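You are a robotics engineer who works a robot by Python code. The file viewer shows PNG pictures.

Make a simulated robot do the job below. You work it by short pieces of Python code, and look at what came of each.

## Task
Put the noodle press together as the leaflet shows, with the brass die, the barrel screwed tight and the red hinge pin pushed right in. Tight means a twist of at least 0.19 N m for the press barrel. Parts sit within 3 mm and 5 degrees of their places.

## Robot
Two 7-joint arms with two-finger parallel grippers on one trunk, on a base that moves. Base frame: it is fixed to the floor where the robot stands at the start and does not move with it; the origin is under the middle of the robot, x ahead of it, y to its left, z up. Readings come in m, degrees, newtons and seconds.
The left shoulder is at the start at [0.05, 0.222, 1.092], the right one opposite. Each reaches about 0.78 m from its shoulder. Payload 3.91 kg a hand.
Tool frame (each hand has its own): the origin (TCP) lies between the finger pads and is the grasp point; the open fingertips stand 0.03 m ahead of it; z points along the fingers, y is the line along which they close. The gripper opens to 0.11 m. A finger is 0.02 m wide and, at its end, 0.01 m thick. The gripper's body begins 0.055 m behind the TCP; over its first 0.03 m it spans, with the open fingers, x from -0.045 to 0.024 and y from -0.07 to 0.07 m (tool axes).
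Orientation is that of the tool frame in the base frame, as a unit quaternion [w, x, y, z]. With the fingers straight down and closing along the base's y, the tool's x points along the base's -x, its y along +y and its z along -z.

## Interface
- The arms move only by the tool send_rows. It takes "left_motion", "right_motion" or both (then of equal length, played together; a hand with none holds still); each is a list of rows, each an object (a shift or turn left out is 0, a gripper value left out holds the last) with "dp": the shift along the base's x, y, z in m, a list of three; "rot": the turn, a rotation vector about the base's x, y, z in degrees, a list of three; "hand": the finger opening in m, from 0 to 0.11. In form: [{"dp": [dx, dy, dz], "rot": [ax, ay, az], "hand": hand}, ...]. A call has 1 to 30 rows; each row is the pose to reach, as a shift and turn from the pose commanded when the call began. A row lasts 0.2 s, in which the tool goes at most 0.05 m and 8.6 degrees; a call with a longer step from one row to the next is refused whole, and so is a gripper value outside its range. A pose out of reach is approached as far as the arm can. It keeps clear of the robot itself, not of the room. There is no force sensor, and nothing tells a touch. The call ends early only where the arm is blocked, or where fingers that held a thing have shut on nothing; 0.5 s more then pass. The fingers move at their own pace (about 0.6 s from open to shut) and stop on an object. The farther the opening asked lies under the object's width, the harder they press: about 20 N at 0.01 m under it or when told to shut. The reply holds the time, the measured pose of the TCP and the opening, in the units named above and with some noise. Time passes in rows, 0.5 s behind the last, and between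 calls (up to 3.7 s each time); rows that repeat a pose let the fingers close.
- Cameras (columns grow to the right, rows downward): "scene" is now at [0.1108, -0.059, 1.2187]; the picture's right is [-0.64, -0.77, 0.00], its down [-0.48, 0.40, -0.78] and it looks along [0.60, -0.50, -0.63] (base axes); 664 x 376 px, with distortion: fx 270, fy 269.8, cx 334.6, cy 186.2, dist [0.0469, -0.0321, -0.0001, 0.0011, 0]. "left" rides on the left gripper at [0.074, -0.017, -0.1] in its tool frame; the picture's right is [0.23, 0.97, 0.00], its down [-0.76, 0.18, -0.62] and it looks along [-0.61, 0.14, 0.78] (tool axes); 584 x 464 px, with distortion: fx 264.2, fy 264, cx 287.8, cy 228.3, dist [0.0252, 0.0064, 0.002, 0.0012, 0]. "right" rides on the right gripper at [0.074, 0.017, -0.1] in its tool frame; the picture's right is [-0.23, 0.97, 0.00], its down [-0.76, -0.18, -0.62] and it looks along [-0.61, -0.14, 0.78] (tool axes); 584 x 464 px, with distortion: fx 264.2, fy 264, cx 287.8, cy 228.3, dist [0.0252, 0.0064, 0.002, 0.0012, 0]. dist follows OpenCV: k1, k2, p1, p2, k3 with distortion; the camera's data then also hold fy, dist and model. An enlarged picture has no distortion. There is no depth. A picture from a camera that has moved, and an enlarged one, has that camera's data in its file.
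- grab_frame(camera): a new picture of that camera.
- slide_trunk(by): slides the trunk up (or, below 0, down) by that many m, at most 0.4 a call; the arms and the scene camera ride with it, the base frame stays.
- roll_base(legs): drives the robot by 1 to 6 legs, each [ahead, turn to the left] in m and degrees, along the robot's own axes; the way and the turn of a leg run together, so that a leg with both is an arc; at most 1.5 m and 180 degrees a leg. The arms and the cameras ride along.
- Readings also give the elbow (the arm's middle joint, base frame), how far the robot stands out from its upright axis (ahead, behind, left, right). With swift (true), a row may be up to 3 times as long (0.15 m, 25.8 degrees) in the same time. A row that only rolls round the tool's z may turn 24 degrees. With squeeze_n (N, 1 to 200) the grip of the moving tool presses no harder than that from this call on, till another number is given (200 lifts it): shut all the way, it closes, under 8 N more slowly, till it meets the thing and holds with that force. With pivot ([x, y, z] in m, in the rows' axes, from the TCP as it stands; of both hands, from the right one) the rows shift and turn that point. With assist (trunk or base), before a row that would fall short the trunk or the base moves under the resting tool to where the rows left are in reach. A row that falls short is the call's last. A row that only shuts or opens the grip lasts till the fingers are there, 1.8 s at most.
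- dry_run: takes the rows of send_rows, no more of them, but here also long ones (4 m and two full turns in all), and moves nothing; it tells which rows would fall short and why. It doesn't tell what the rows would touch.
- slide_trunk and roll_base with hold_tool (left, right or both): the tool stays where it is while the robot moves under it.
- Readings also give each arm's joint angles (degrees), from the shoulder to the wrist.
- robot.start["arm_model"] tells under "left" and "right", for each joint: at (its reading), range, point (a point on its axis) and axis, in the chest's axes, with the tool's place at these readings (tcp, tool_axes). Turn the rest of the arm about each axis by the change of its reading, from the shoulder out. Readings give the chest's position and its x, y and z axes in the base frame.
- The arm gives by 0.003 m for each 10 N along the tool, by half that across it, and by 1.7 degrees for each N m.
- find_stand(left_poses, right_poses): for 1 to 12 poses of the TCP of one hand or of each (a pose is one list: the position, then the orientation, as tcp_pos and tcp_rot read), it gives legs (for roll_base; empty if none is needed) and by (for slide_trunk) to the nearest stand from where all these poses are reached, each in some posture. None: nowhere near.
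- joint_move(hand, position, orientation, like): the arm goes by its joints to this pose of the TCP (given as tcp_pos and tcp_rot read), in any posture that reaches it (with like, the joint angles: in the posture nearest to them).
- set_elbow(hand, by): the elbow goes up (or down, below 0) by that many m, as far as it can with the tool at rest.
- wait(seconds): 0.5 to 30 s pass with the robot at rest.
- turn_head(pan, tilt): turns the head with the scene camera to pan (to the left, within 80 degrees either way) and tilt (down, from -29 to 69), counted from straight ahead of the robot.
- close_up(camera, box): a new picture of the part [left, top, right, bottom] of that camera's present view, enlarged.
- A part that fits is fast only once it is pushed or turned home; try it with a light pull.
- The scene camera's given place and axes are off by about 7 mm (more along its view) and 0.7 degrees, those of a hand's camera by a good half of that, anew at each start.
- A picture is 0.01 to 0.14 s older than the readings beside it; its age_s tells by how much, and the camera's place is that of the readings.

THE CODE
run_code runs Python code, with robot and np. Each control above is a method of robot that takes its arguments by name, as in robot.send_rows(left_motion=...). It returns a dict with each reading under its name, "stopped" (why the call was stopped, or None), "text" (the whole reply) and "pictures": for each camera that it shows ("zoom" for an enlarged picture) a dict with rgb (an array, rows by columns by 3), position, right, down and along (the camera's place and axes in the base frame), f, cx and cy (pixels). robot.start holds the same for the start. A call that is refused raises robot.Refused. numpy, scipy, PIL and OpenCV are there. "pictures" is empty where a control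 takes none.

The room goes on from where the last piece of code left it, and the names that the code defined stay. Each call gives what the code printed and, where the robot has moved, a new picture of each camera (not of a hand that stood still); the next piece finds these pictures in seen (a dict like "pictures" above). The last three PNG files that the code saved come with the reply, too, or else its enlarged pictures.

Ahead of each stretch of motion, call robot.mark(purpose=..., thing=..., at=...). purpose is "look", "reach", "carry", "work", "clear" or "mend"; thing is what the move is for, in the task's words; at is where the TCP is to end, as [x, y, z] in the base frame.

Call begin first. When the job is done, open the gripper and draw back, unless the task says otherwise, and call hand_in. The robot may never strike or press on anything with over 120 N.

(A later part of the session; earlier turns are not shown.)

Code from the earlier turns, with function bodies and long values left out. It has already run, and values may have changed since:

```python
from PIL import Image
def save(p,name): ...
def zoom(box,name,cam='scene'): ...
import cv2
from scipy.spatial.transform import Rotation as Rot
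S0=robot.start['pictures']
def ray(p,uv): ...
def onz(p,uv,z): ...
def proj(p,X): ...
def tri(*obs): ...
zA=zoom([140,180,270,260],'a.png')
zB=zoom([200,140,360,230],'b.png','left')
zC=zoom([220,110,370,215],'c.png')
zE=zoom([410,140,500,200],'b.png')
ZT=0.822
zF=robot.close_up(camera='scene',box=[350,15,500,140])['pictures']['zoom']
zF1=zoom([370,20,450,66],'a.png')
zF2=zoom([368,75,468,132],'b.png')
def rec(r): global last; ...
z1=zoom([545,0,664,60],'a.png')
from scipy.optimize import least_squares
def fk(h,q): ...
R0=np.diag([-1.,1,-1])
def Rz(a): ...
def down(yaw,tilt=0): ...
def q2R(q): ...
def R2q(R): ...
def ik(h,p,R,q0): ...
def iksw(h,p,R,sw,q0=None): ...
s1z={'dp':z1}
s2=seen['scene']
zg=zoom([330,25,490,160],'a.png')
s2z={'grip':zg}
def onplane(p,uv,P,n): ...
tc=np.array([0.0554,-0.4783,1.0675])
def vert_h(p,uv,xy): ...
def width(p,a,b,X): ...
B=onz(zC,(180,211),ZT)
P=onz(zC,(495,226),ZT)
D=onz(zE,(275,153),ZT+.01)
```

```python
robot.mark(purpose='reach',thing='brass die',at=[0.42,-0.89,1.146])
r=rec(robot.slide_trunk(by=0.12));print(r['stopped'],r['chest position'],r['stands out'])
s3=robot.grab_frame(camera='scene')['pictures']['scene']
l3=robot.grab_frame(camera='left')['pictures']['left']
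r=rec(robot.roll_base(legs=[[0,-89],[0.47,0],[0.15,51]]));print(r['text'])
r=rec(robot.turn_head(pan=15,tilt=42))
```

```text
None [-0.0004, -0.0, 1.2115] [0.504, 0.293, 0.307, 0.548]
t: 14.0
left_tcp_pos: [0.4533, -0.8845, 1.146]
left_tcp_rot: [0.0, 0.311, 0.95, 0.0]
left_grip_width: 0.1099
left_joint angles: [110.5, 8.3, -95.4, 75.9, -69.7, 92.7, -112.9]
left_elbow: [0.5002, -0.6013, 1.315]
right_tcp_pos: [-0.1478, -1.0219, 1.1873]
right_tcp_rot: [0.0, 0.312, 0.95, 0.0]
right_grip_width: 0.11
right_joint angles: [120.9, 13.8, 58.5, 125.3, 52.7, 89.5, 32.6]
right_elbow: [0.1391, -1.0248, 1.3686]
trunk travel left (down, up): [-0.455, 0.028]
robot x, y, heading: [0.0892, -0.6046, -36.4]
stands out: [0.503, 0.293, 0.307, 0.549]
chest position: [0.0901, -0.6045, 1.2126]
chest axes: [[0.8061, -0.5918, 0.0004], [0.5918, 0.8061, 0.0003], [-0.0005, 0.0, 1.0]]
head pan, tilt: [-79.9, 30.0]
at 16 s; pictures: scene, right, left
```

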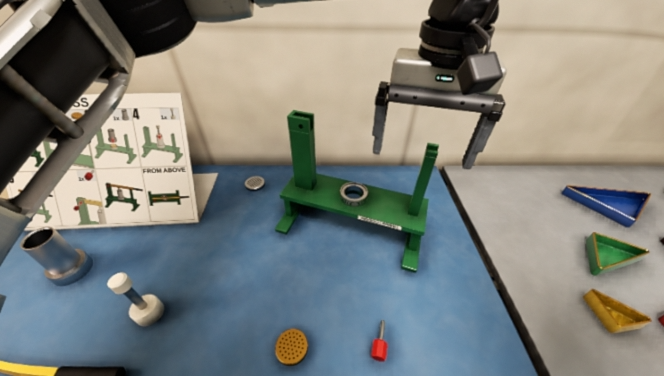

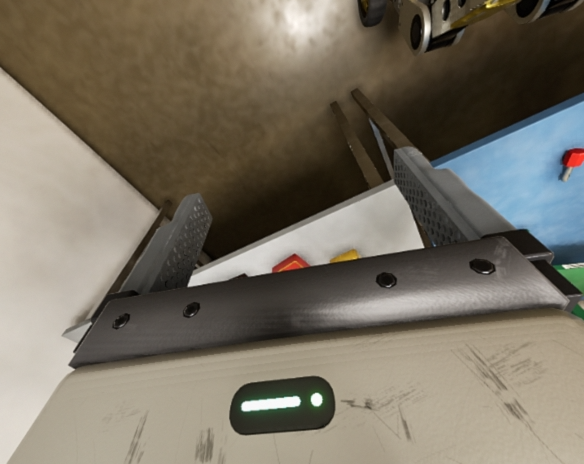

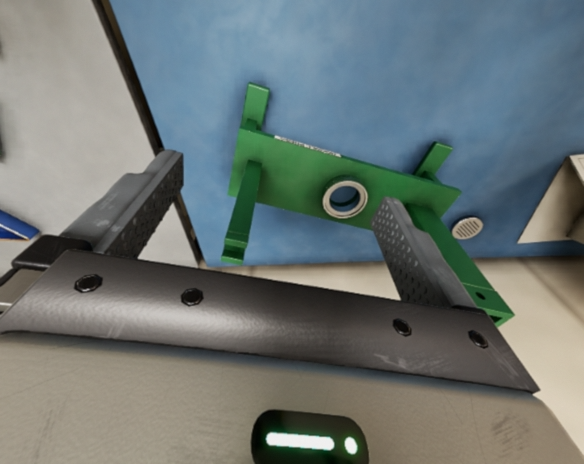

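```python
s4=seen['scene'];l4=seen['left'];r4=seen['right'];rd4=last
print({k:v for k,v in s4.items() if k!='rgb'});print({k:v for k,v in l4.items() if k!='rgb'});print(last['text'])
def zc(c,name=None,cam='scene',k=6):
    W,H=(664,376) if cam=='scene' else (584,464)
    w,h=W/k/2,H/k/2
    b=[max(0,c[0]-w),max(0,c[1]-h),min(W,c[0]+w),min(H,c[1]+h)]
    p=robot.close_up(camera=cam,box=[int(round(v)) for v in b])['pictures']['zoom']
    if name: save(p,name)
    return p
Z={}
Z['s4ring']=zc((354,200),'a.png')
Z['s4post']=zc((302,130),'b.png')
Z['s4rest']=zc((428,152),'c.png')
```

```text
{'position': array([ 0.2066, -0.6605,  1.3339]), 'right': array([-0.3613, -0.9324,  0.    ]), 'down': array([-0.624 ,  0.2418, -0.7431]), 'along': array([ 0.6929, -0.2685, -0.6692]), 'f': 270.0, 'cx': 334.6, 'cy': 186.2, 'fy': 269.8, 'dist': array([ 0.0469, -0.0321, -0.0001,  0.0011,  0.    ]), 'model': 'radial', 'age_s': 0.113}
{'position': array([ 0.3851, -0.8549,  1.2453]), 'right': array([ 0.3922,  0.9199, -0.0001]), 'down': array([ 0.7204, -0.3071,  0.622 ]), 'along': array([ 0.5721, -0.244 , -0.7831]), 'f': 264.2, 'cx': 287.8, 'cy': 228.3, 'fy': 264.0, 'dist': array([0.0252, 0.0064, 0.002 , 0.0012, 0.    ]), 'model': 'radial', 'age_s': 0.135}
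t: 16.1
left_tcp_pos: [0.4535, -0.8848, 1.1456]
left_tcp_rot: [0.0, 0.311, 0.95, 0.0]
left_grip_width: 0.1099
left_joint angles: [110.5, 8.4, -95.4, 75.9, -69.8, 92.7, -112.9]
left_elbow: [0.5002, -0.6013, 1.315]
right_tcp_pos: [-0.1474, -1.0221, 1.1884]
right_tcp_rot: [0.0, 0.312, 0.95, 0.0]
right_grip_width: 0.11
right_joint angles: [120.9, 13.7, 58.6, 125.3, 52.7, 89.5, 32.7]
right_elbow: [0.1419, -1.0247, 1.37]
trunk travel left (down, up): [-0.455, 0.028]
robot x, y, heading: [0.0894, -0.6047, -36.4]
stands out: [0.503, 0.293, 0.307, 0.548]
chest position: [0.0909, -0.6044, 1.2129]
chest axes: [[0.8064, -0.5914, 0.0], [0.5914, 0.8064, 0.0], [0.0, 0.0, 1.0]]
head pan, tilt: [15.1, 42.0]
at 16 s; pictures: a.png, b.png, c.png
```

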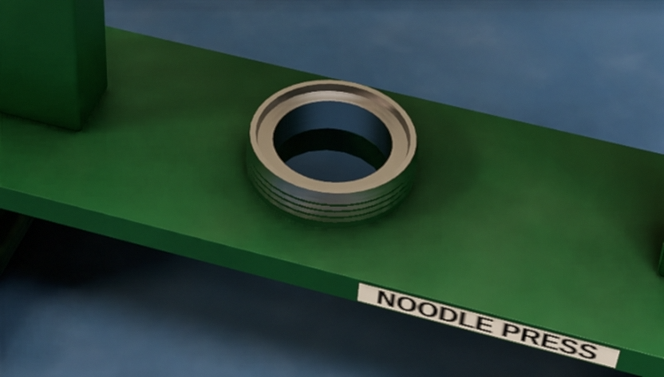

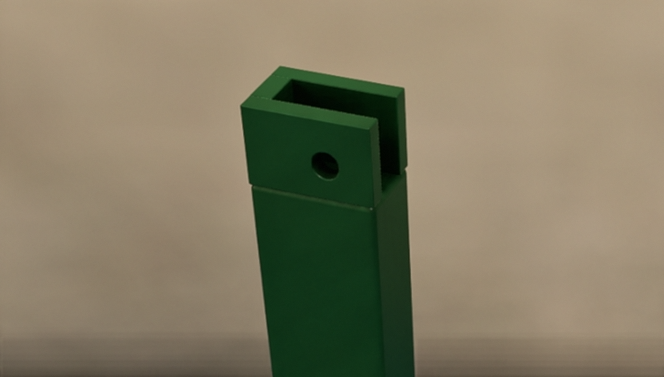

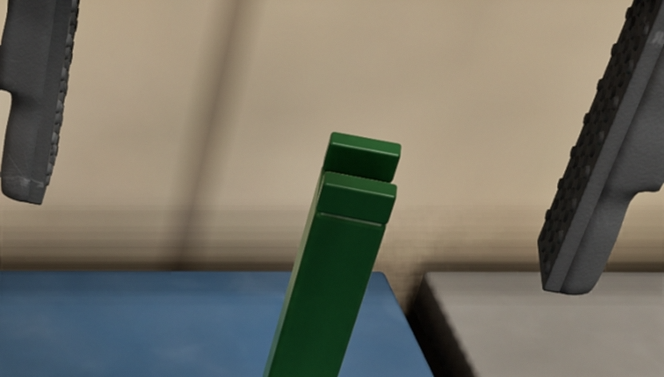

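```python
Z['l4ring']=zc((335,185),'a.png','left')
Z['l4post']=zc((485,300),'b.png','left')
Z['l4rest']=zc((235,240),'c.png','left')
```

```text
at 16 s; pictures: a.png, b.png, c.png
```

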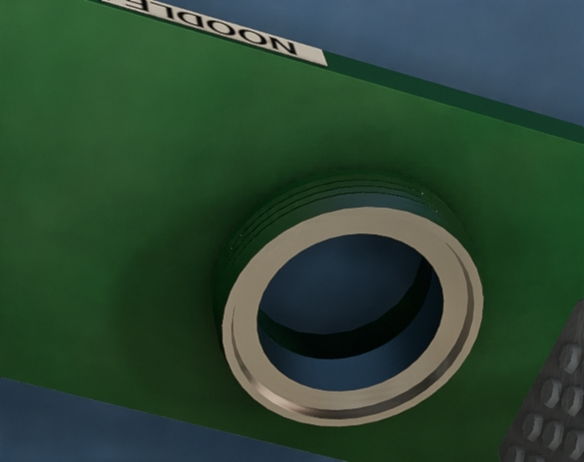

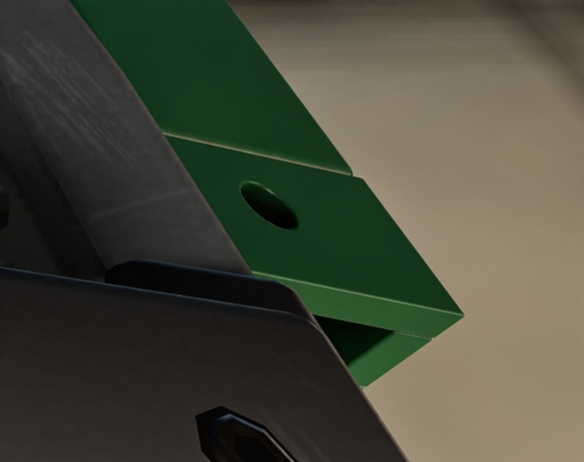

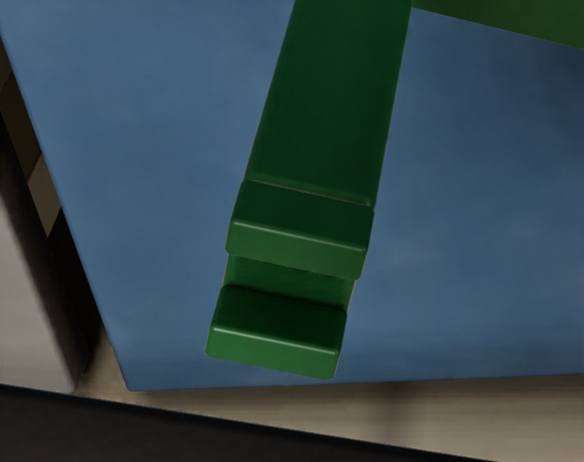

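```python
Z['s4frame']=zc((352,222),'a.png',k=3.4)
Z['l4R']=zc((270,140),'b.png','left',k=3.6)
Z['l4L']=zc((440,192),'c.png','left',k=4)
```

```text
at 16 s; pictures: a.png, b.png, c.png
```

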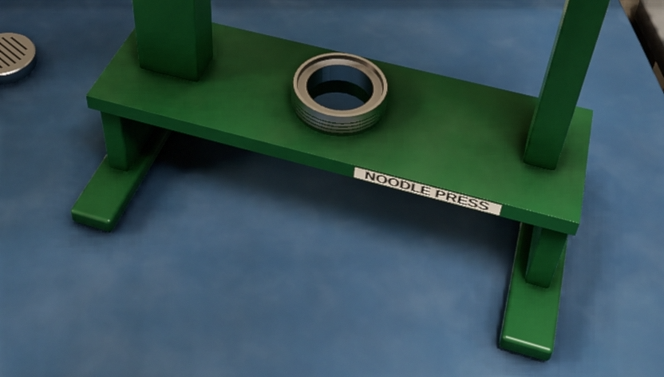

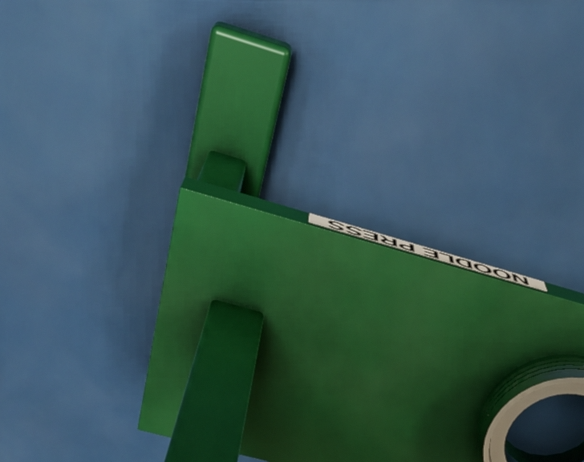

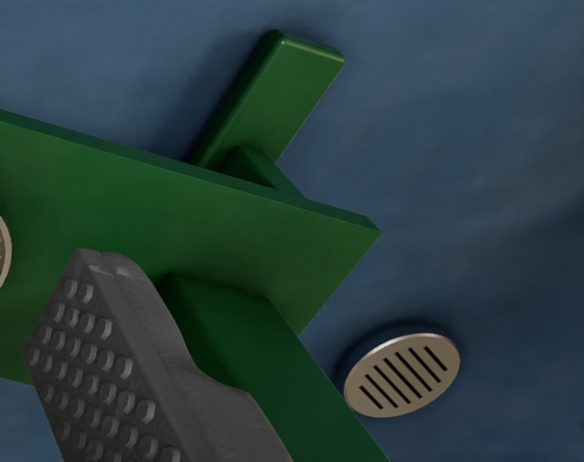

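```python
Z['s4die']=zc((292,344),'a.png')
Z['s4pin']=zc((380,341),'b.png')
Z['s4bar']=zc((90,275),'c.png',k=3.4)
Z['s4steel']=zc((254,184))
Z['s4pl']=zc((135,298),k=5.5)
Z['s4bar2']=zc((58,256),k=5.7)
Z['r4pin']=zc((540,165),cam='right')
```

```text
at 16 s; pictures: a.png, b.png, c.png
```

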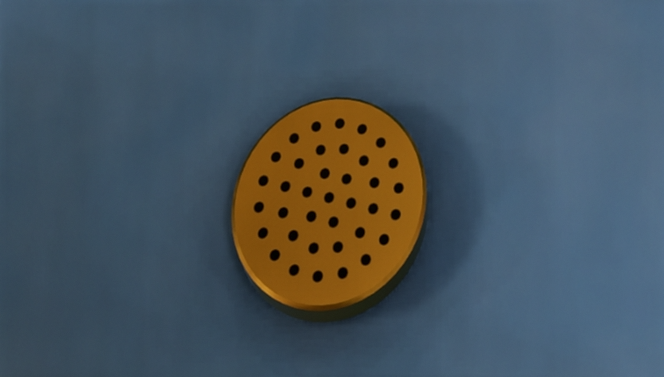

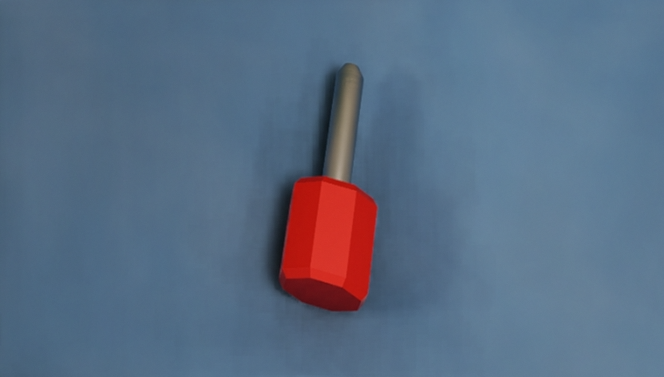

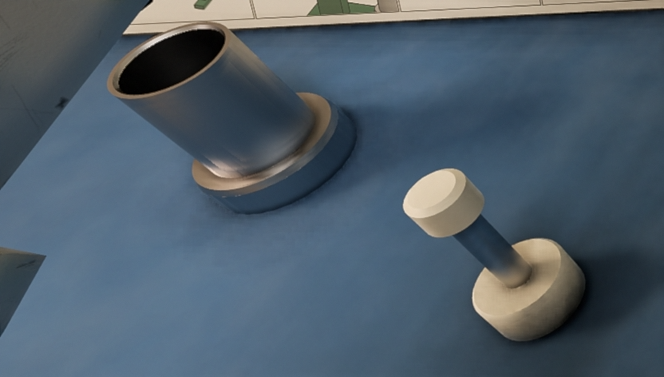

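```python
OBS=[]
def add(name,*items):
    for cam,p,uv in items: OBS.append((name,cam,p,np.array(uv,float)))
S,L='scene','left'
add('lhole',(S,zA,(171,287)),(L,zB,(190,204)),(S,s1z['lever'],(326,159)))
add('ltn',(S,zA,(102,281)),(L,zB,(239,250)),(S,s1z['lever'],(261,134)))
add('ltf',(S,zA,(106,256)),(L,zB,(221,276)),(S,s1z['lever'],(262,108)))
add('lbot',(S,zA,(125,320)),(L,zB,(244,217)),(S,s1z['lever'],(284,188)))
add('ljf',(S,zC,(407,316)),(S,s1z['handle'],(191,104)))
add('ljn',(S,zC,(413,331)),(S,s1z['handle'],(199,135)))
add('die',(S,zE,(275,154)),(S,s1z['dp'],(148,74)),(S,Z['s4die'],(329,197.5)))
add('steel',(S,zF,(67,282)),(S,s2z['pl'],(225,38)),(L,Z['l4L'],(402,375)))
add('phole',(S,zF1,(301.5,115.5)),(S,Z['s4post'],(325,166)),(L,Z['l4post'],(269.5,205)))
add('pFL',(S,zF1,(226,63)),(S,Z['s4post'],(241,106)),(L,Z['l4post'],(464,315)))
add('pBL',(S,zF1,(213,48)),(S,Z['s4post'],(280,66)),(L,Z['l4post'],(362,388)))
add('pFR',(S,zF1,(356,65)),(S,Z['s4post'],(370,129)))
add('pBR',(S,zF1,(340,50)),(S,Z['s4post'],(404,88)))
add('plFL',(S,zF2,(101,141)),(S,Z['s4frame'],(87,96)),(L,Z['l4L'],(381,231)))
add('plFR',(S,Z['s4frame'],(579,223)),(L,Z['l4R'],(181,187)))
add('plBR',(S,Z['s4frame'],(592,110)),(L,Z['l4R'],(138,429)))
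add('labL',(S,zF2,(490,150)),(S,Z['s4ring'],(358,283)),(L,Z['l4ring'],(328,66)))
add('labR',(S,Z['s4ring'],(620,351)),(L,Z['l4R'],(308,223)))
add('plunger',(S,zC,(501,69)),(S,s2z['pl'],(240,126)),(S,Z['s4bar'],(433,190)))
def camR(p):
    M=np.stack([p['right'],p['down'],p['along']],1);U,_,V=np.linalg.svd(M);return U@V
def vkey(p):return tuple(np.round(np.r_[p['position'],p['along']],2))
MT={};VE={};PT={}
def cal(p,cam,m=None,ve=None):
    m=MT.get(cam,np.zeros(6)) if m is None else m
    R=camR(p);pos=np.array(p['position'])+R@m[:3];R=R@Rot.from_rotvec(m[3:]).as_matrix()
    if ve is not None: pos=pos+ve[:3];R=Rot.from_rotvec(ve[3:]).as_matrix()@R
    q=dict(p);q.update(position=pos,right=R[:,0],down=R[:,1],along=R[:,2]);return q
def BA(verbose=True,sp=0.0005,sr=0.06):
    names=sorted({o[0] for o in OBS});cams=sorted({o[1] for o in OBS})
    views=[];vi=[]
    for o in OBS:
        k=np.r_[o[2]['position'],o[2]['along']]
        for j,v in enumerate(views):
            if np.abs(v-k).max()<0.003: vi.append(j);break
        else: views.append(k);vi.append(len(views)-1)
    X0=[tri(*[(o[2],o[3]) for o in OBS if o[0]==n])[0] for n in names]
    nc,nv=len(cams),len(views)
    dirs=[camR(o[2]).T@ray(o[2],o[3])[1] for o in OBS];Rs=[camR(o[2]) for o in OBS]
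    sig={'scene':np.r_[.004,.004,.006,np.radians([.45]*3)],'left':np.r_[.0025,.0025,.0035,np.radians([.28]*3)]};sig['right']=sig['left']
    def f(x):
        M=x[:6*nc].reshape(-1,6);V=x[6*nc:6*(nc+nv)].reshape(-1,6);X=x[6*(nc+nv):].reshape(-1,3);res=[]
        RM=Rot.from_rotvec(M[:,3:]).as_matrix();RV=Rot.from_rotvec(V[:,3:]).as_matrix()
        for o,j,d,R in zip(OBS,vi,dirs,Rs):
            c=cams.index(o[1]);pos=o[2]['position']+R@M[c,:3]+V[j,:3];Q=RV[j]@R@RM[c]
            y=Q.T@(X[names.index(o[0])]-pos);res.append((y[:2]/y[2]-d[:2]/d[2])*o[2]['f']/1.0)
        return np.r_[np.concatenate(res),np.concatenate([M[i]/sig[c] for i,c in enumerate(cams)]),(V/np.r_[[sp]*3,np.radians([sr]*3)]).ravel()]
    s=least_squares(f,np.r_[np.zeros(6*(nc+nv)),np.ravel(X0)],x_scale=0.001,loss='soft_l1',f_scale=2)
    sd=np.sqrt(np.diag(np.linalg.inv(s.jac.T@s.jac)))
    for i,c in enumerate(cams):
        MT[c]=s.x[6*i:6*i+6];print(c,MT[c][:3]*1000,np.degrees(MT[c][3:]),'sd',sd[6*i:6*i+3]*1000,np.degrees(sd[6*i+3:6*i+6]))
    if verbose:
        for j,v in enumerate(views):
            e=s.x[6*(nc+j):6*(nc+j+1)];print(' view',v[:3],(e[:3]*1000).round(2),np.degrees(e[3:]).round(2))
    e=np.linalg.norm(s.fun[:2*len(OBS)].reshape(-1,2),axis=1)
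    for i,n in enumerate(names):
        k=6*(nc+nv)+3*i;PT[n]=s.x[k:k+3]
        if verbose: print(n,PT[n],(sd[k:k+3]*1000).round(1),[round(float(e[j]),1) for j,o in enumerate(OBS) if o[0]==n])
BA()
for k in ['s4ring','s4post','s4die','l4ring','l4post','l4L']:print(k,Z[k]['position'],Z[k]['along'])
```

```text
left [ 0.6727 -1.3954  0.4041] [-0.1012  0.2097 -0.048 ] sd [1.7362 1.6    2.0589] [0.1966 0.2146 0.1614]
scene [ 2.1261 -1.6403 -4.0203] [ 0.1825 -0.3005 -1.1165] sd [1.8162 1.3691 1.6629] [0.1211 0.1095 0.0825]
 view [ 0.1108 -0.059   1.2187] [ 0.12 -0.15 -0.13] [-0.01  0.01 -0.  ]
 view [ 0.3856 -0.029   1.1261] [ 0.01  0.17 -0.01] [ 0.01 -0.    0.01]
 view [ 0.0934 -0.025   1.1783] [-0.07 -0.13  0.12] [-0.   -0.01 -0.02]
 view [ 0.2066 -0.6605  1.3339] [0.03 0.08 0.11] [-0.   -0.01  0.03]
 view [ 0.0571 -0.096   1.2333] [ 0.04  0.12 -0.07] [0.01 0.01 0.  ]
 view [ 0.3851 -0.8549  1.2453] [-0.13 -0.1  -0.03] [-0.01  0.   -0.  ]
die [ 0.3817 -0.6553  0.829 ] [1.3 1.9 2.2] [0.6, 0.1, 0.5]
labL [ 0.5449 -0.8449  0.9126] [1.5 1.9 2.4] [0.9, 0.3, 0.3]
labR [ 0.4876 -0.9153  0.9124] [1.7 2.  2.7] [0.5, 0.5]
lbot [ 0.5543 -0.0157  0.8165] [3.7 1.5 5.2] [0.1, 0.3, 0.5]
lhole [ 0.547  -0.0347  0.8288] [3.6 1.6 5. ] [0.5, 0.4, 0.6]
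ljf [ 0.4718 -0.3071  0.8384] [5.5 4.5 6. ] [0.6, 0.3]
ljn [ 0.4532 -0.2984  0.8443] [5.1 4.3 5.8] [0.4, 0.2]
ltf [ 0.5648 -0.02    0.8414] [4.  1.5 5.1] [0.1, 0.2, 0.3]
ltn [ 0.5542 -0.0159  0.8398] [3.8 1.5 5. ] [0.4, 0.1, 0.5]
pBL [ 0.6938 -0.7568  1.0943] [1.7 1.8 2.4] [2.8, 8.4, 3.0]
pBR [ 0.6688 -0.7932  1.0943] [1.7 1.8 2.4] [0.7, 0.6]
pFL [ 0.6765 -0.7422  1.0936] [1.6 1.8 2.4] [0.7, 1.8, 1.0]
pFR [ 0.6477 -0.7758  1.0937] [1.6 1.8 2.4] [0.2, 0.2]
phole [ 0.6581 -0.7637  1.0781] [1.5 1.8 2.4] [0.8, 1.8, 0.8]
plBR [ 0.5358 -1.0119  0.9152] [2.4 2.7 3.8] [0.8, 0.5]
plFL [ 0.662  -0.7022  0.9143] [1.6 2.  2.5] [0.1, 1.1, 0.4]
plFR [ 0.4589 -0.9491  0.9154] [1.7 2.1 3. ] [0.2, 0.1]
plunger [ 0.5266 -0.4241  0.9427] [1.2 1.9 2.3] [0.8, 0.5, 0.1]
steel [ 0.8278 -0.6547  0.8296] [2.2 2.3 3. ] [0.7, 0.5, 0.1]
s4ring [ 0.2066 -0.6605  1.3339] [ 0.6929 -0.2685 -0.6692]
s4post [ 0.2066 -0.6605  1.3339] [ 0.6929 -0.2685 -0.6692]
s4die [ 0.2066 -0.6605  1.3339] [ 0.6929 -0.2685 -0.6692]
l4ring [ 0.3851 -0.8549  1.2453] [ 0.5721 -0.244  -0.7831]
l4post [ 0.3851 -0.8549  1.2453] [ 0.5721 -0.244  -0.7831]
l4L [ 0.3851 -0.8549  1.2453] [ 0.5721 -0.244  -0.7831]
at 16 s; pictures: none, as the robot has not moved
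```

```python
OBS[:]=[o for o in OBS if not(o[0]=='pBL' and o[1]=='left')]
BA()
Z['l4fA']=zc((160,185),'a.png','left')
Z['l4fB']=zc((400,230),'b.png','left')
Z['s4f']=zc((426,140),'c.png',k=5.5)
```

```text
left [ 1.0423 -1.6845  0.2743] [-0.1393  0.1631 -0.1554] sd [1.7425 1.6022 2.0556] [0.1971 0.2096 0.1627]
scene [ 2.1265 -1.5736 -4.1464] [ 0.1869 -0.2815 -1.1145] sd [1.8204 1.3703 1.6656] [0.1206 0.1095 0.0825]
 view [ 0.1108 -0.059   1.2187] [ 0.14 -0.12 -0.11] [-0.01  0.01  0.  ]
 view [ 0.3856 -0.029   1.1261] [ 0.    0.14 -0.01] [0.01 0.   0.01]
 view [ 0.0934 -0.025   1.1783] [-0.07 -0.11  0.09] [-0.   -0.01 -0.01]
 view [ 0.2066 -0.6605  1.3339] [-0.    0.04  0.11] [ 0.01 -0.02  0.02]
 view [ 0.0571 -0.096   1.2333] [ 0.05  0.11 -0.05] [ 0.01  0.01 -0.  ]
 view [ 0.3851 -0.8549  1.2453] [-0.11 -0.06 -0.03] [-0.01 -0.    0.  ]
die [ 0.3815 -0.6554  0.8291] [1.3 1.9 2.2] [0.8, 0.2, 0.6]
labL [ 0.5446 -0.8449  0.9128] [1.5 1.9 2.4] [0.8, 0.1, 0.3]
labR [ 0.4874 -0.9154  0.9125] [1.7 2.  2.8] [0.7, 0.7]
lbot [ 0.5544 -0.0157  0.8163] [3.7 1.5 5.2] [0.2, 0.3, 0.5]
lhole [ 0.547  -0.0348  0.8286] [3.6 1.6 5. ] [0.4, 0.4, 0.6]
ljf [ 0.4715 -0.3071  0.8386] [5.5 4.5 6. ] [0.7, 0.3]
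ljn [ 0.4529 -0.2984  0.8445] [5.1 4.3 5.8] [0.4, 0.2]
ltf [ 0.5649 -0.0201  0.8412] [4.  1.5 5.1] [0.1, 0.2, 0.2]
ltn [ 0.5543 -0.0159  0.8396] [3.8 1.5 5.1] [0.4, 0.1, 0.5]
pBL [ 0.6975 -0.76    1.0941] [1.6 1.8 2.4] [0.1, 0.1]
pBR [ 0.6687 -0.7934  1.0944] [1.7 1.8 2.4] [0.6, 0.6]
pFL [ 0.6757 -0.742   1.0937] [1.5 1.8 2.4] [0.2, 0.7, 0.2]
pFR [ 0.6476 -0.776   1.0938] [1.6 1.8 2.4] [0.2, 0.2]
phole [ 0.6574 -0.7634  1.0783] [1.5 1.8 2.4] [0.3, 0.6, 0.2]
plBR [ 0.5359 -1.0122  0.915 ] [2.4 2.7 3.8] [0.4, 0.3]
plFL [ 0.6615 -0.7022  0.9144] [1.6 1.9 2.5] [0.6, 0.8, 0.1]
plFR [ 0.4589 -0.9492  0.9153] [1.7 2.1 3.1] [0.4, 0.2]
plunger [ 0.5266 -0.4243  0.9427] [1.2 1.9 2.3] [0.8, 0.6, 0.1]
steel [ 0.8271 -0.6547  0.8296] [2.2 2.2 3. ] [0.6, 0.7, 0.4]
at 16 s; pictures: a.png, b.png, c.png
```

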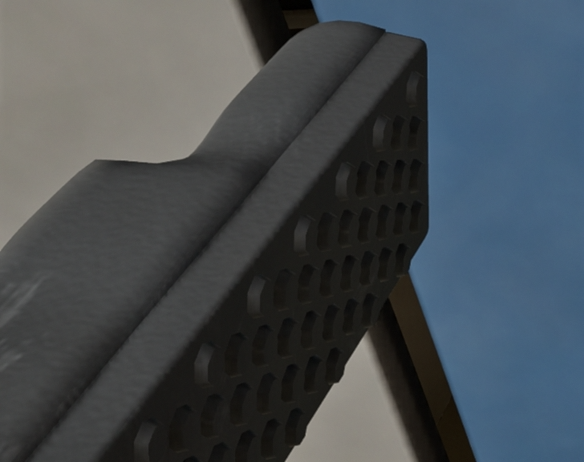

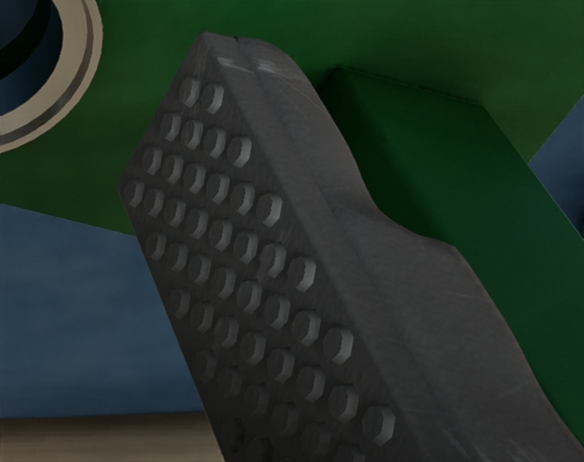

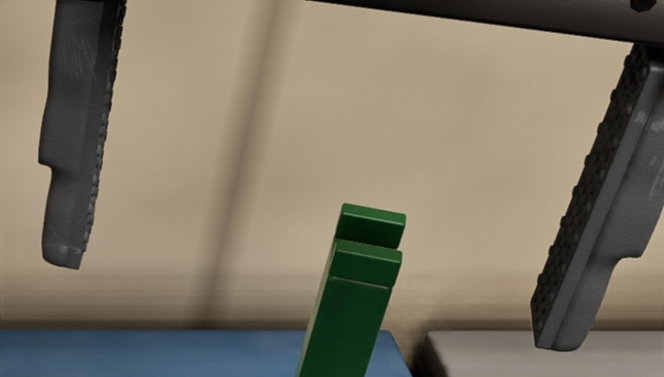

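```python
def fkw(rd,h='left'):
    P,Q,_=fk(h,np.array(rd[h+'_joint angles']));C=np.array(rd['chest axes']).T
    return np.array(rd['chest position'])+C@P,C@Q
for rd,p in [(robot.start,S0['left']),(rd4,l4)]:
    P,Q=fkw(rd);Qr=q2R(rd['left_tcp_rot']);Pr=np.array(rd['left_tcp_pos'])
    print(P,Pr,Q.T@(p['position']-P),Qr.T@(p['position']-Pr));print(Q.T@camR(p))
print(rd4['left_tcp_rot'],rd4['left_joint angles'])
P,Q=fkw(rd4)
for n,a,b in [('A near',(Z['l4fA'],(427,41)),(536,347)),('A far',(Z['l4fA'],(429,234)),(530,311)),('B near',(Z['l4fB'],(202,31)),(79,269))]:
    X,e=tri((cal(a[0],L),a[1]),(cal(Z['s4f'],S),b));print(n,Q.T@(X-P),e)
for n,p,uv,y in [('A near',Z['l4fA'],(427,41),-.055),('A far',Z['l4fA'],(429,234),-.055),('B near',Z['l4fB'],(202,31),.055),('B far',Z['l4fB'],(119,189),.055)]:
    print(n,Q.T@(onplane(cal(p,L),uv,P+Q[:,1]*y,Q[:,1])-P),Q.T@(onplane(cal(p,L),uv,P+Q[:,2]*.03,Q[:,2])-P))
```

```text
[ 0.4588 -0.0119  1.0253] [ 0.4579 -0.0106  1.0258] [ 0.0732 -0.017  -0.1009] [ 0.0723 -0.0181 -0.1003]
[[ 0.2263 -0.7615 -0.6074]
 [ 0.9741  0.1772  0.1408]
 [ 0.0004 -0.6235  0.7819]]
[ 0.454  -0.8848  1.146 ] [ 0.4535 -0.8848  1.1456] [ 0.0733 -0.0166 -0.0993] [ 0.0728 -0.0163 -0.0997]
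[[ 0.2265 -0.7631 -0.6054]
 [ 0.974   0.1769  0.1415]
 [-0.0009 -0.6217  0.7833]]
[0.0, 0.311, 0.95, 0.0] [110.5, 8.4, -95.4, 75.9, -69.8, 92.7, -112.9]
A near [ 0.0095 -0.0556  0.032 ] [0.0004497217098168566, 0.00044972170981677994]
A far [-0.0132 -0.0571  0.037 ] [0.00042616179204541096, 0.0004261617920454112]
B near [0.0097 0.056  0.0314] [0.0001531867544960313, 0.00015318675449609934]
A near [ 0.0097 -0.055   0.0316] [ 0.0105 -0.0545  0.03  ]
A far [-0.0097 -0.055   0.0317] [-0.0086 -0.0545  0.03  ]
B near [0.0106 0.055  0.0294] [0.0103 0.0553 0.03  ]
B far [-0.0085  0.055   0.029 ] [-0.0091  0.0556  0.03  ]
at 16 s; pictures: none, as the robot has not moved
```

```python
from scipy.ndimage import map_coordinates,gaussian_filter
from PIL import ImageDraw
TC=np.array([0.0732,-0.017,-0.100]);U,_,V=np.linalg.svd(np.array([[0.2264,-0.7623,-0.6064],[0.974,0.177,0.141],[0,-0.6226,0.7826]]));RC=U@V
def toolpose(p):
    Q=camR(p)@RC.T;return np.array(p['position'])-Q@TC,Q
def circ(c,r,a,ax=(np.array([1.,0,0]),np.array([0,1.,0]))):
    return np.array(c)+r*(np.outer(np.cos(a),ax[0])+np.outer(np.sin(a),ax[1]))
def edges(p,uv,nrm,w=6,sign=0,wt=(1,0,0),sm=0.8):
    im=gaussian_filter(p['rgb'].astype(float)@np.array(wt,float),sm);ts=np.arange(-w,w+.01,.25);out=[];st=[]
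    for a,n in zip(uv,nrm):
        q=a+np.outer(ts,n);v=map_coordinates(im,[q[:,1],q[:,0]],order=1,mode='nearest');g=np.gradient(gaussian_filter(v,2),.25)
        g=np.abs(g) if sign==0 else g*sign
        i=np.argmax(g);out.append(q[i]);H,W=im.shape
        st.append(g[i] if (1<i<len(ts)-2 and 2<q[i,0]<W-3 and 2<q[i,1]<H-3) else 0)
    return np.array(out),np.array(st)
def cedge(p,c,r,a0=0,a1=360,thr=3,**k):
    a=np.radians(np.arange(a0,a1,4));uv=proj(p,circ(c,r,a));t=proj(p,circ(c,r,a+.01))-uv;n=np.c_[t[:,1],-t[:,0]];n/=np.linalg.norm(n,axis=1)[:,None]
    n*=np.sign(np.sum(n*(uv-proj(p,c)),1))[:,None]
    e,s=edges(p,uv,n,**k);return e[s>thr]
def fitc(views,c,r,fixz=False,fixr=False):
    rays=[ray(p,uv) for p,E in views for uv in E];O=np.array([o for o,d in rays]);D=np.array([d for o,d in rays])
    def f(x):
        X=O+D*((x[2]-O[:,2])/D[:,2])[:,None]
        return np.r_[(np.linalg.norm(X[:,:2]-x[:2],axis=1)-x[3])*1000]
    free=[0,1]+([] if fixz else [2])+([] if fixr else [3]);x0=np.r_[c,r]
    def g(y):
        x=x0.copy();x[free]=y;return f(x)
    s=least_squares(g,x0[free],x_scale=.001,loss='cauchy',f_scale=.15);x=x0.copy();x[free]=s.x
    return x,round(float(np.median(np.abs(s.fun))),3),len(rays)
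def overlay(p,name,pts=(),lines=(),gain=1,up=2):
    im=Image.fromarray((255*(p['rgb']/255.)**(1/gain)).astype(np.uint8));im=im.resize((im.width*up,im.height*up),Image.BICUBIC);d=ImageDraw.Draw(im)
    for E in pts:
        for u,v in np.atleast_2d(E): u=(u+.5)*up-.5;v=(v+.5)*up-.5;d.ellipse([u-1.5,v-1.5,u+1.5,v+1.5],fill=(255,0,255))
    for X in lines:
        uv=(np.atleast_2d(proj(p,X))+.5)*up-.5;d.line([tuple(q) for q in uv],fill=(0,255,255),width=1)
    im.save(name)
AA=np.radians(np.arange(0,361,5))
a,b,c=cal(Z['s4ring'],S),cal(Z['l4ring'],L),cal(zF2,S)
C,_=tri((a,(333,135)),(b,(353,316)));print(C)
V=[(p,cedge(p,C,0.0305,w=9,sign=-1)) for p in (a,b,c)]
x,e,n=fitc(V,C,.03);print('ring top',x,e,n);RT=x
for v in V: print(fitc([v],x[:3],x[3],fixz=True))
C2,_=tri((a,(332,141)),(b,(350,312)))
V2=[(p,cedge(p,C2,0.0215,w=7,sign=1)) for p in (a,b)]
x2,e,n=fitc(V2,C2,.02);print('seat',x2,e,n);RS=x2
for v in V2: print(fitc([v],x2[:3],x2[3],fixz=True))
overlay(a,'a.png',[V[0][1],V2[0][1]],gain=1.3);overlay(b,'b.png',[V[1][1],V2[1][1]],gain=1.3)
d=cal(Z['s4die'],S);E=cedge(d,PT['die'],0.025,w=7,sign=-1);print('die',fitc([(d,E)],PT['die'],.025,fixz=True))
d=cal(s1z['dp'],S);overlay(d,'c.png',lines=[circ(PT['die']-[0,0,.001],.0262,AA),circ(PT['die']-[0,0,.011],.0262,AA)],gain=1.5)
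```

```text
[ 0.5964 -0.8568  0.9337]
ring top [ 0.5989 -0.8577  0.9319  0.0304] 0.102 243
(array([ 0.5988, -0.8577,  0.9319,  0.0304]), 0.037, 90)
(array([ 0.599 , -0.8576,  0.9319,  0.0304]), 0.037, 90)
(array([ 0.5983, -0.8572,  0.9319,  0.0297]), 0.722, 63)
seat [ 0.5989 -0.8577  0.9288  0.0219] 0.095 180
(array([ 0.5988, -0.8577,  0.9288,  0.0219]), 0.035, 90)
(array([ 0.599 , -0.8576,  0.9288,  0.0219]), 0.022, 90)
die (array([ 0.3815, -0.6554,  0.8291,  0.0262]), 0.031, 79)
at 16 s; pictures: a.png, b.png, c.png
```

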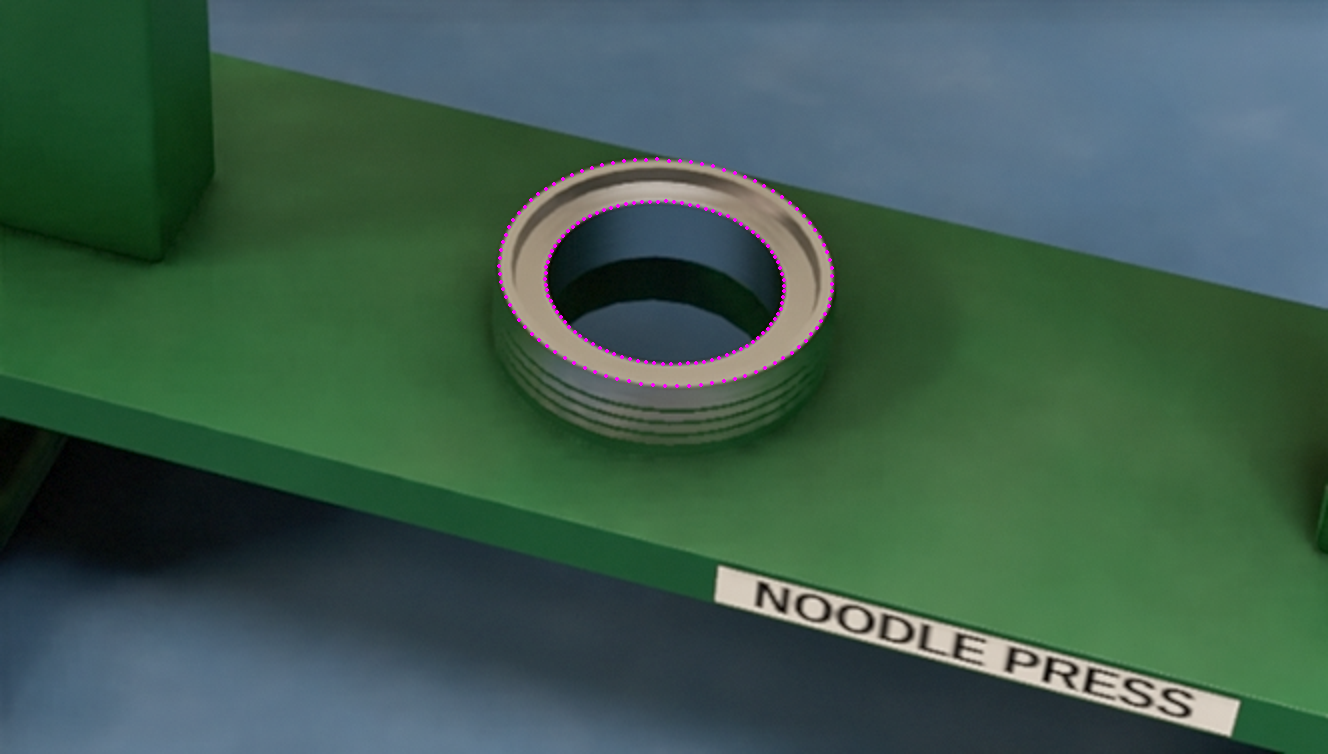

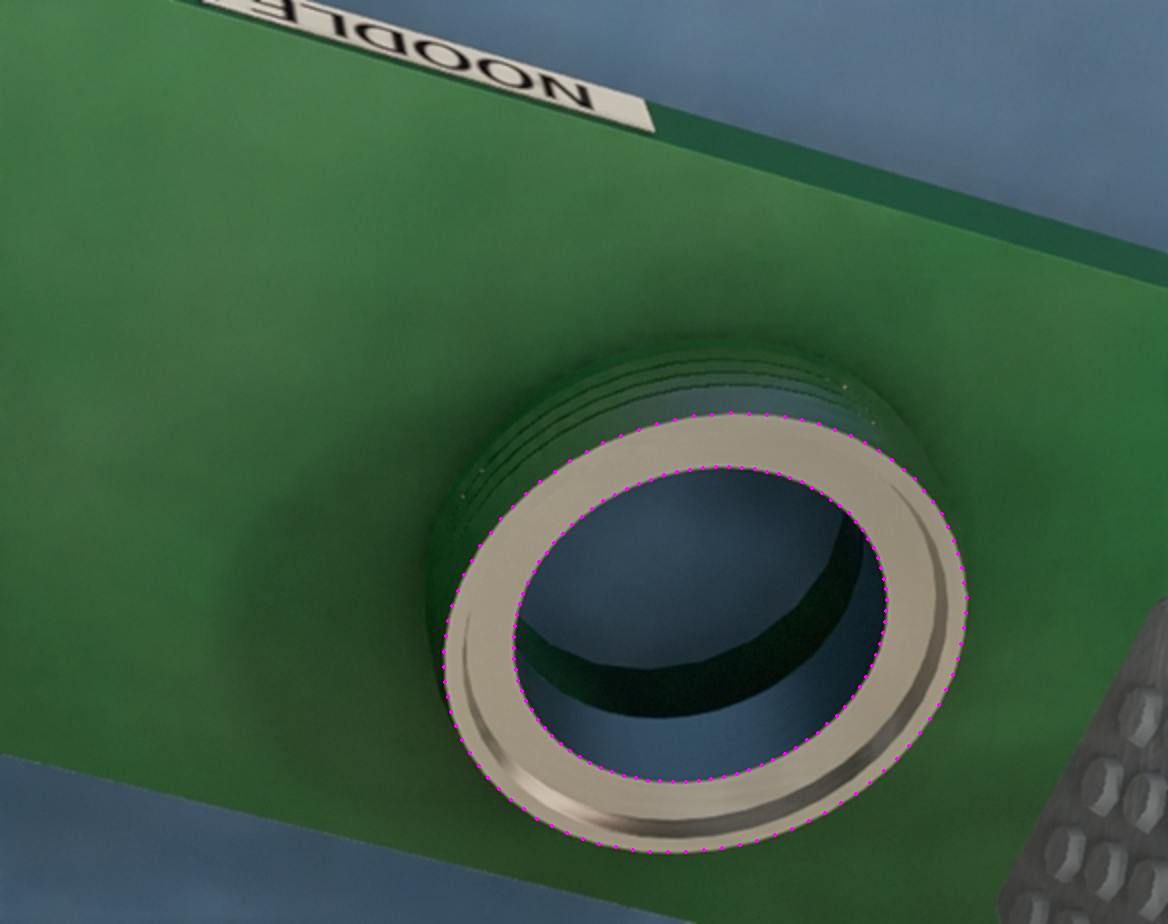

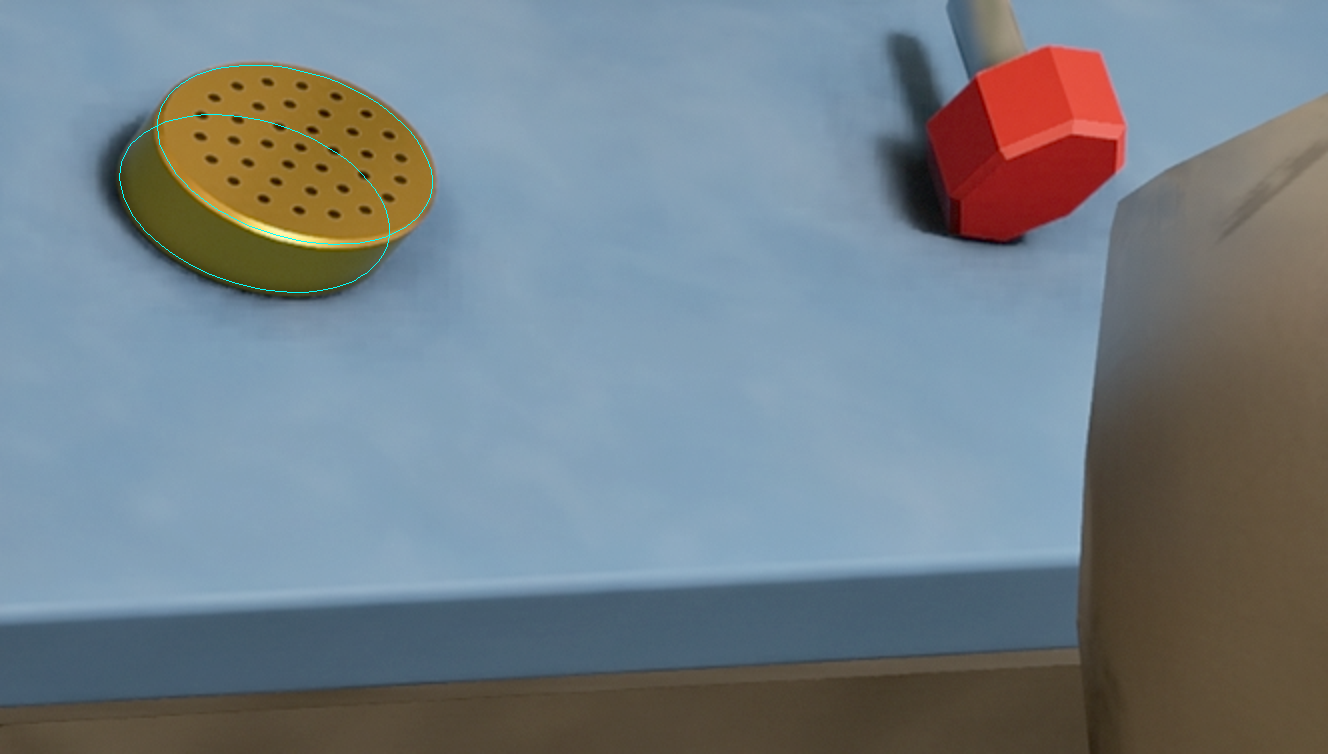

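```python
from scipy.spatial.transform import Slerp
P1,Q1=toolpose(l4);P2,Q2=fkw(rd4)
def ypr(Q):
    M=Q@R0;y=np.degrees(np.arctan2(M[1,0],M[0,0]));return np.r_[y,np.degrees(Rot.from_matrix(M@Rz(-y)).as_rotvec())[:2]].round(2)
CMD={'p':(P1+P2+np.array(rd4['left_tcp_pos']))/3,'R':down(ypr(Q1)[0])};print(CMD['p'],ypr(Q1),ypr(Q2))
def path(pts,rad=0.04):
    pts=[np.array(p,float) for p in pts];out=[pts[0]]
    for i in range(1,len(pts)-1):
        a,b,c=pts[i-1],pts[i],pts[i+1];la,lc=np.linalg.norm(a-b),np.linalg.norm(c-b)
        s=b+(a-b)/la*min(rad,la*.5);e=b+(c-b)/lc*min(rad,lc*.5)
        out+=[(1-t)**2*s+2*t*(1-t)*b+t*t*e for t in np.linspace(0,1,12)]
    return np.array(out+[pts[-1]])
def plan(p,R=None,via=(),hand=None,step=0.042,rstep=7.5,rad=0.04,rspan=(0,1),hat=0,nmin=1):
    R=CMD['R'] if R is None else R
    W=path([CMD['p'],*via,p],rad);s=np.r_[0,np.cumsum(np.linalg.norm(np.diff(W,axis=0),axis=1))]
    rv=np.degrees(Rot.from_matrix(R@CMD['R'].T).as_rotvec())
    for n in range(nmin,200):
        v=np.ones(n)
        if n>=3: v[0]=.55;v[-1]=.4
        if n>=6: v[-2]=.75;v[1]=.9
        u=np.cumsum(v)/v.sum();m=v.max()/v.sum()
        if m*s[-1]<=step and m*np.linalg.norm(rv)/(rspan[1]-rspan[0])<=rstep:break
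    rows=[]
    for t in u:
        q=np.array([np.interp(t*s[-1],s,W[:,k]) for k in range(3)]);w=np.clip((t-rspan[0])/(rspan[1]-rspan[0]),0,1)
        row={'dp':(q-CMD['p']).tolist(),'rot':(rv*w).tolist()}
        if hand is not None and t>=hat: row['hand']=hand
        rows.append(row)
    return rows
def status(r=None):
    r=r or last;P,Q=fkw(r)
    print('t',r['t'],'stop',r['stopped'],'cmd',CMD['p'],ypr(CMD['R']),'\n  read',np.array(r['left_tcp_pos']),ypr(q2R(r['left_tcp_rot'])),'fk',P,ypr(Q),'grip',r['left_grip_width'],'\n  q',r['left_joint angles'],'elbow',r['left_elbow'],'chest',r['chest position'])
def send(rows,quiet=False,**k):
    r=rec(robot.send_rows(left_motion=rows,**k));e=rows[-1]
    dR=Rot.from_rotvec(np.radians(e.get('rot',[0,0,0]))).as_matrix();pv=np.array(k.get('pivot',[0,0,0]),float)
    if r['stopped']: print(r['text']);raise RuntimeError('stopped: '+str(r['stopped']))
    CMD['p']=CMD['p']+np.array(e.get('dp',[0,0,0]))+pv-dR@pv;CMD['R']=dR@CMD['R']
    if not quiet: status(r)
    return r
def go(p,R=None,sq=None,**k):
    return send(plan(p,R,**k),**({} if sq is None else {'squeeze_n':sq}))
def mark(purpose,thing,at):robot.mark(purpose=purpose,thing=thing,at=[round(float(v),4) for v in at])
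YF=-39.4
D=PT['die'].copy()
tgt=[D[0],D[1],0.888]
rows=plan(tgt,down(YF),via=[[D[0]+.005,D[1]-.015,0.95]],hand=0.075)
dr=robot.dry_run(left_motion=rows);print(len(rows),dr['text'])
```

```text
[ 0.4539 -0.8847  1.1456] [-36.17   0.01   0.05] [-36.18  -0.06   0.  ]
10 every row is in reach
at 16 s; pictures: scene
```

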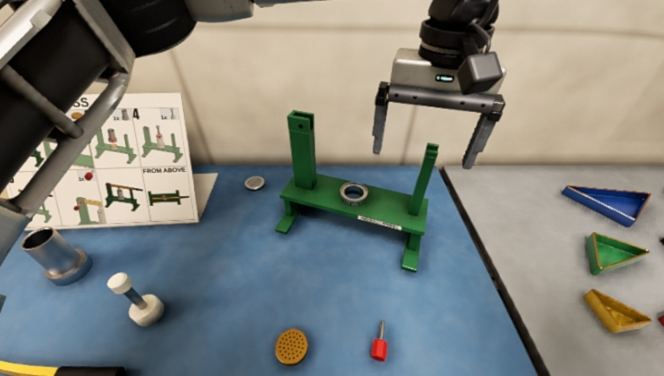

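```python
mark('reach','brass die',[D[0],D[1],0.8525])
go(tgt,down(YF),via=[[D[0]+.005,D[1]-.015,0.95]],hand=0.075)
def grab(cam):return robot.grab_frame(camera=cam)['pictures'][cam]
def look(X,name=None,cam='left',k=6):
    p=grab(cam);return zc(proj(cal(p,cam),X),name,cam,k)
Z['l5die']=look(D,'a.png',k=3.5);print(toolpose(Z['l5die'])[0],ypr(toolpose(Z['l5die'])[1]))
```

```text
t 18.6 stop None cmd [ 0.3815 -0.6554  0.888 ] [-39.4   0.    0. ] 
  read [ 0.3805 -0.6539  0.8881] [-39.26  -0.07   0.15] fk [ 0.3805 -0.6537  0.8886] [-39.13  -0.07   0.1 ] grip 0.075 
  q [87.7, 38.6, -121.5, 133.5, -115.3, 68.0, -82.5] elbow [0.56, -0.4582, 1.1918] chest [0.0911, -0.6041, 1.2141]
[ 0.3806 -0.6547  0.8887] [-39.18  -0.08   0.09]
at 19 s; pictures: scene, left, a.png
```

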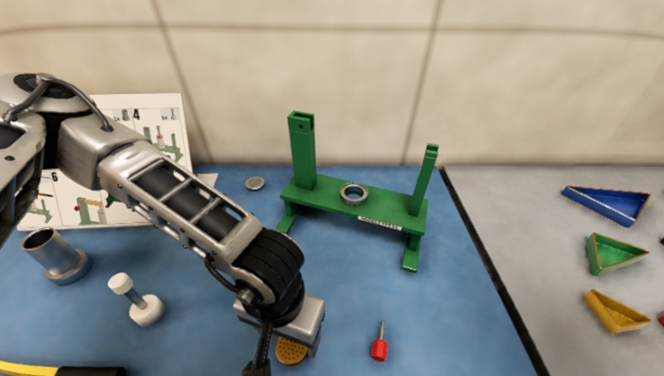

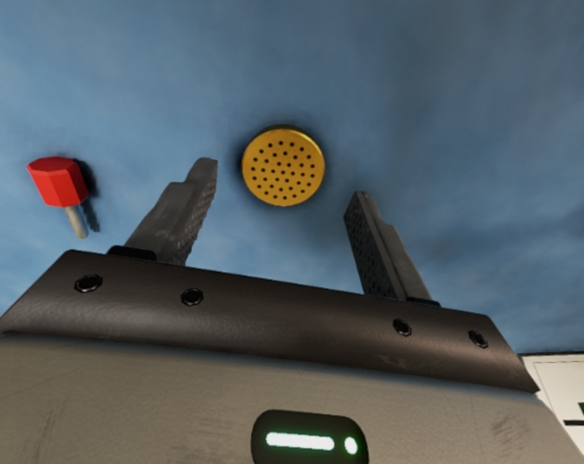

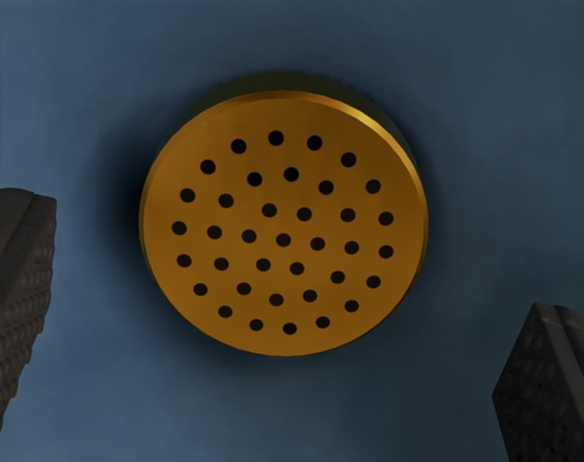

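```python
def holes(p,C):
    im=p['rgb'][:,:,0].astype(float);m=np.zeros(im.shape,np.uint8)
    cv2.fillPoly(m,[np.round(proj(p,circ(C,0.0235,AA))).astype(np.int32)],1)
    med=np.median(im[m>0]);n,lab,st,ce=cv2.connectedComponentsWithStats((im<med*.5).astype(np.uint8))
    rp=p['f']*0.00135/np.linalg.norm(C-p['position'])
    return np.array([ce[i] for i in range(1,n) if .3*np.pi*rp**2<st[i,4]<3*np.pi*rp**2 and m[int(ce[i][1]),int(ce[i][0])]])
def dieloc(p,C,R=None):
    H=holes(p,C);X=np.array([onz(p,h,C[2]) for h in H]);r=np.linalg.norm(X-X.mean(0),axis=1)
    x,e,n=fitc([(p,H[r>0.017])],X.mean(0),0.02,fixz=True)
    if R is None:return x,e,n,len(H)
    return p['position']+(x[:3]-p['position'])*R/x[3],e,n,len(H)
xs=dieloc(cal(Z['s4die'],S),D);print(xs);xl=dieloc(cal(Z['l5die'],L),D);print(xl)
Z['l5pin']=zc((62,195),'a.png','left',k=4.5)
add('die',(L,Z['l5die'],proj(cal(Z['l5die'],L),xl[0][:3])))
# outer holes as tie points
a,b=cal(Z['s4die'],S),cal(Z['l5die'],L);Ha,Hb=holes(a,D),holes(b,D)
Xa=np.array([onz(a,h,D[2]) for h in Ha])-xs[0][:3];Xb=np.array([onz(b,h,D[2]) for h in Hb])-xl[0][:3]
for i,v in enumerate([(1,0,0),(-1,0,0),(0,1,0),(0,-1,0)]):
    j=np.argmax(Xa@v);k=np.argmin(np.linalg.norm(Xb-Xa[j],axis=1));add('dh%d'%i,(S,Z['s4die'],Ha[j]),(L,Z['l5die'],Hb[k]))
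a,b=cal(Z['s4ring'],S),cal(Z['l4ring'],L)
add('ring',(S,Z['s4ring'],proj(a,[0.5988,-0.8577,0.9319])),(L,Z['l4ring'],proj(b,[0.599,-0.8576,0.9319])))
BA()
```

```text
(array([ 0.3816, -0.6555,  0.8291,  0.0194]), 0.021, 18, 37)
(array([ 0.3826, -0.6578,  0.8291,  0.0195]), 0.016, 18, 37)
left [ 1.7238 -3.0982 -0.3101] [-0.2305 -0.0286 -0.1044] sd [1.7119 1.5328 1.932 ] [0.1823 0.1685 0.1448]
scene [ 2.8687 -1.3963 -4.034 ] [ 0.1927 -0.2559 -1.1277] sd [1.8149 1.3404 1.6212] [0.1106 0.1075 0.0731]
 view [ 0.1108 -0.059   1.2187] [ 0.16 -0.13 -0.11] [-0.    0.01 -0.  ]
 view [ 0.3856 -0.029   1.1261] [ 0.02  0.02 -0.01] [ 0. -0.  0.]
 view [ 0.0934 -0.025   1.1783] [-0.1  -0.14  0.08] [-0.   -0.   -0.02]
 view [ 0.2066 -0.6605  1.3339] [-0.06  0.1   0.08] [-0.   -0.    0.04]
 view [ 0.0571 -0.096   1.2333] [0.04 0.05 0.01] [ 0.    0.   -0.01]
 view [ 0.3851 -0.8549  1.2453] [ 0.05 -0.35  0.11] [-0.03 -0.01 -0.01]
 view [ 0.3133 -0.6215  0.9888] [-0.1   0.48 -0.17] [0.02 0.01 0.01]
dh0 [ 0.4002 -0.6572  0.8302] [1.3 1.8 2.5] [0.3, 0.2]
dh1 [ 0.3615 -0.6553  0.8297] [1.3 1.8 2.7] [0.2, 0.2]
dh2 [ 0.3785 -0.637   0.8299] [1.5 1.8 3. ] [0.1, 0.1]
dh3 [ 0.3833 -0.6755  0.8299] [1.3 1.8 2.4] [0.4, 0.3]
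die [ 0.3811 -0.6564  0.8292] [1.2 1.8 2.1] [1.4, 0.2, 0.4, 0.7]
labL [ 0.5438 -0.8455  0.913 ] [1.5 1.9 2.2] [0.6, 0.4, 0.2]
labR [ 0.4863 -0.9156  0.9134] [1.6 2.  2.5] [0.8, 0.9]
lbot [ 0.5534 -0.0166  0.8165] [3.5 1.5 4.5] [0.1, 0.3, 0.5]
lhole [ 0.5459 -0.0356  0.8288] [3.3 1.6 4.4] [0.5, 0.3, 0.6]
ljf [ 0.4701 -0.3073  0.8393] [5.5 4.5 5.8] [0.7, 0.3]
ljn [ 0.4515 -0.2985  0.8452] [5.1 4.3 5.6] [0.5, 0.2]
ltf [ 0.5638 -0.0209  0.8414] [3.7 1.5 4.4] [0.1, 0.2, 0.3]
ltn [ 0.5531 -0.0168  0.8398] [3.5 1.5 4.4] [0.3, 0.2, 0.5]
pBL [ 0.6966 -0.7606  1.094 ] [1.6 1.8 2.2] [0.2, 0.2]
pBR [ 0.6678 -0.794   1.0943] [1.6 1.8 2.2] [0.5, 0.5]
pFL [ 0.6748 -0.7425  1.0936] [1.5 1.8 2.2] [0.4, 0.9, 0.2]
pFR [ 0.6468 -0.7766  1.0937] [1.5 1.8 2.2] [0.1, 0.1]
phole [ 0.6565 -0.764   1.0783] [1.5 1.8 2.2] [0.3, 0.4, 0.1]
plBR [ 0.5346 -1.0123  0.9159] [2.3 2.7 3.6] [0.7, 0.4]
plFL [ 0.661  -0.7032  0.9142] [1.6 1.9 2.3] [0.5, 0.9, 0.1]
plFR [ 0.4577 -0.9492  0.9164] [1.5 2.1 2.8] [0.5, 0.3]
plunger [ 0.5261 -0.4251  0.9423] [1.1 1.8 2.1] [0.8, 0.5, 0.1]
ring [ 0.5982 -0.8583  0.932 ] [1.8 1.9 2.5] [0.5, 0.3]
steel [ 0.8273 -0.6562  0.829 ] [2.2 2.1 2.6] [0.7, 0.6, 0.3]
at 19 s; pictures: a.png
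```

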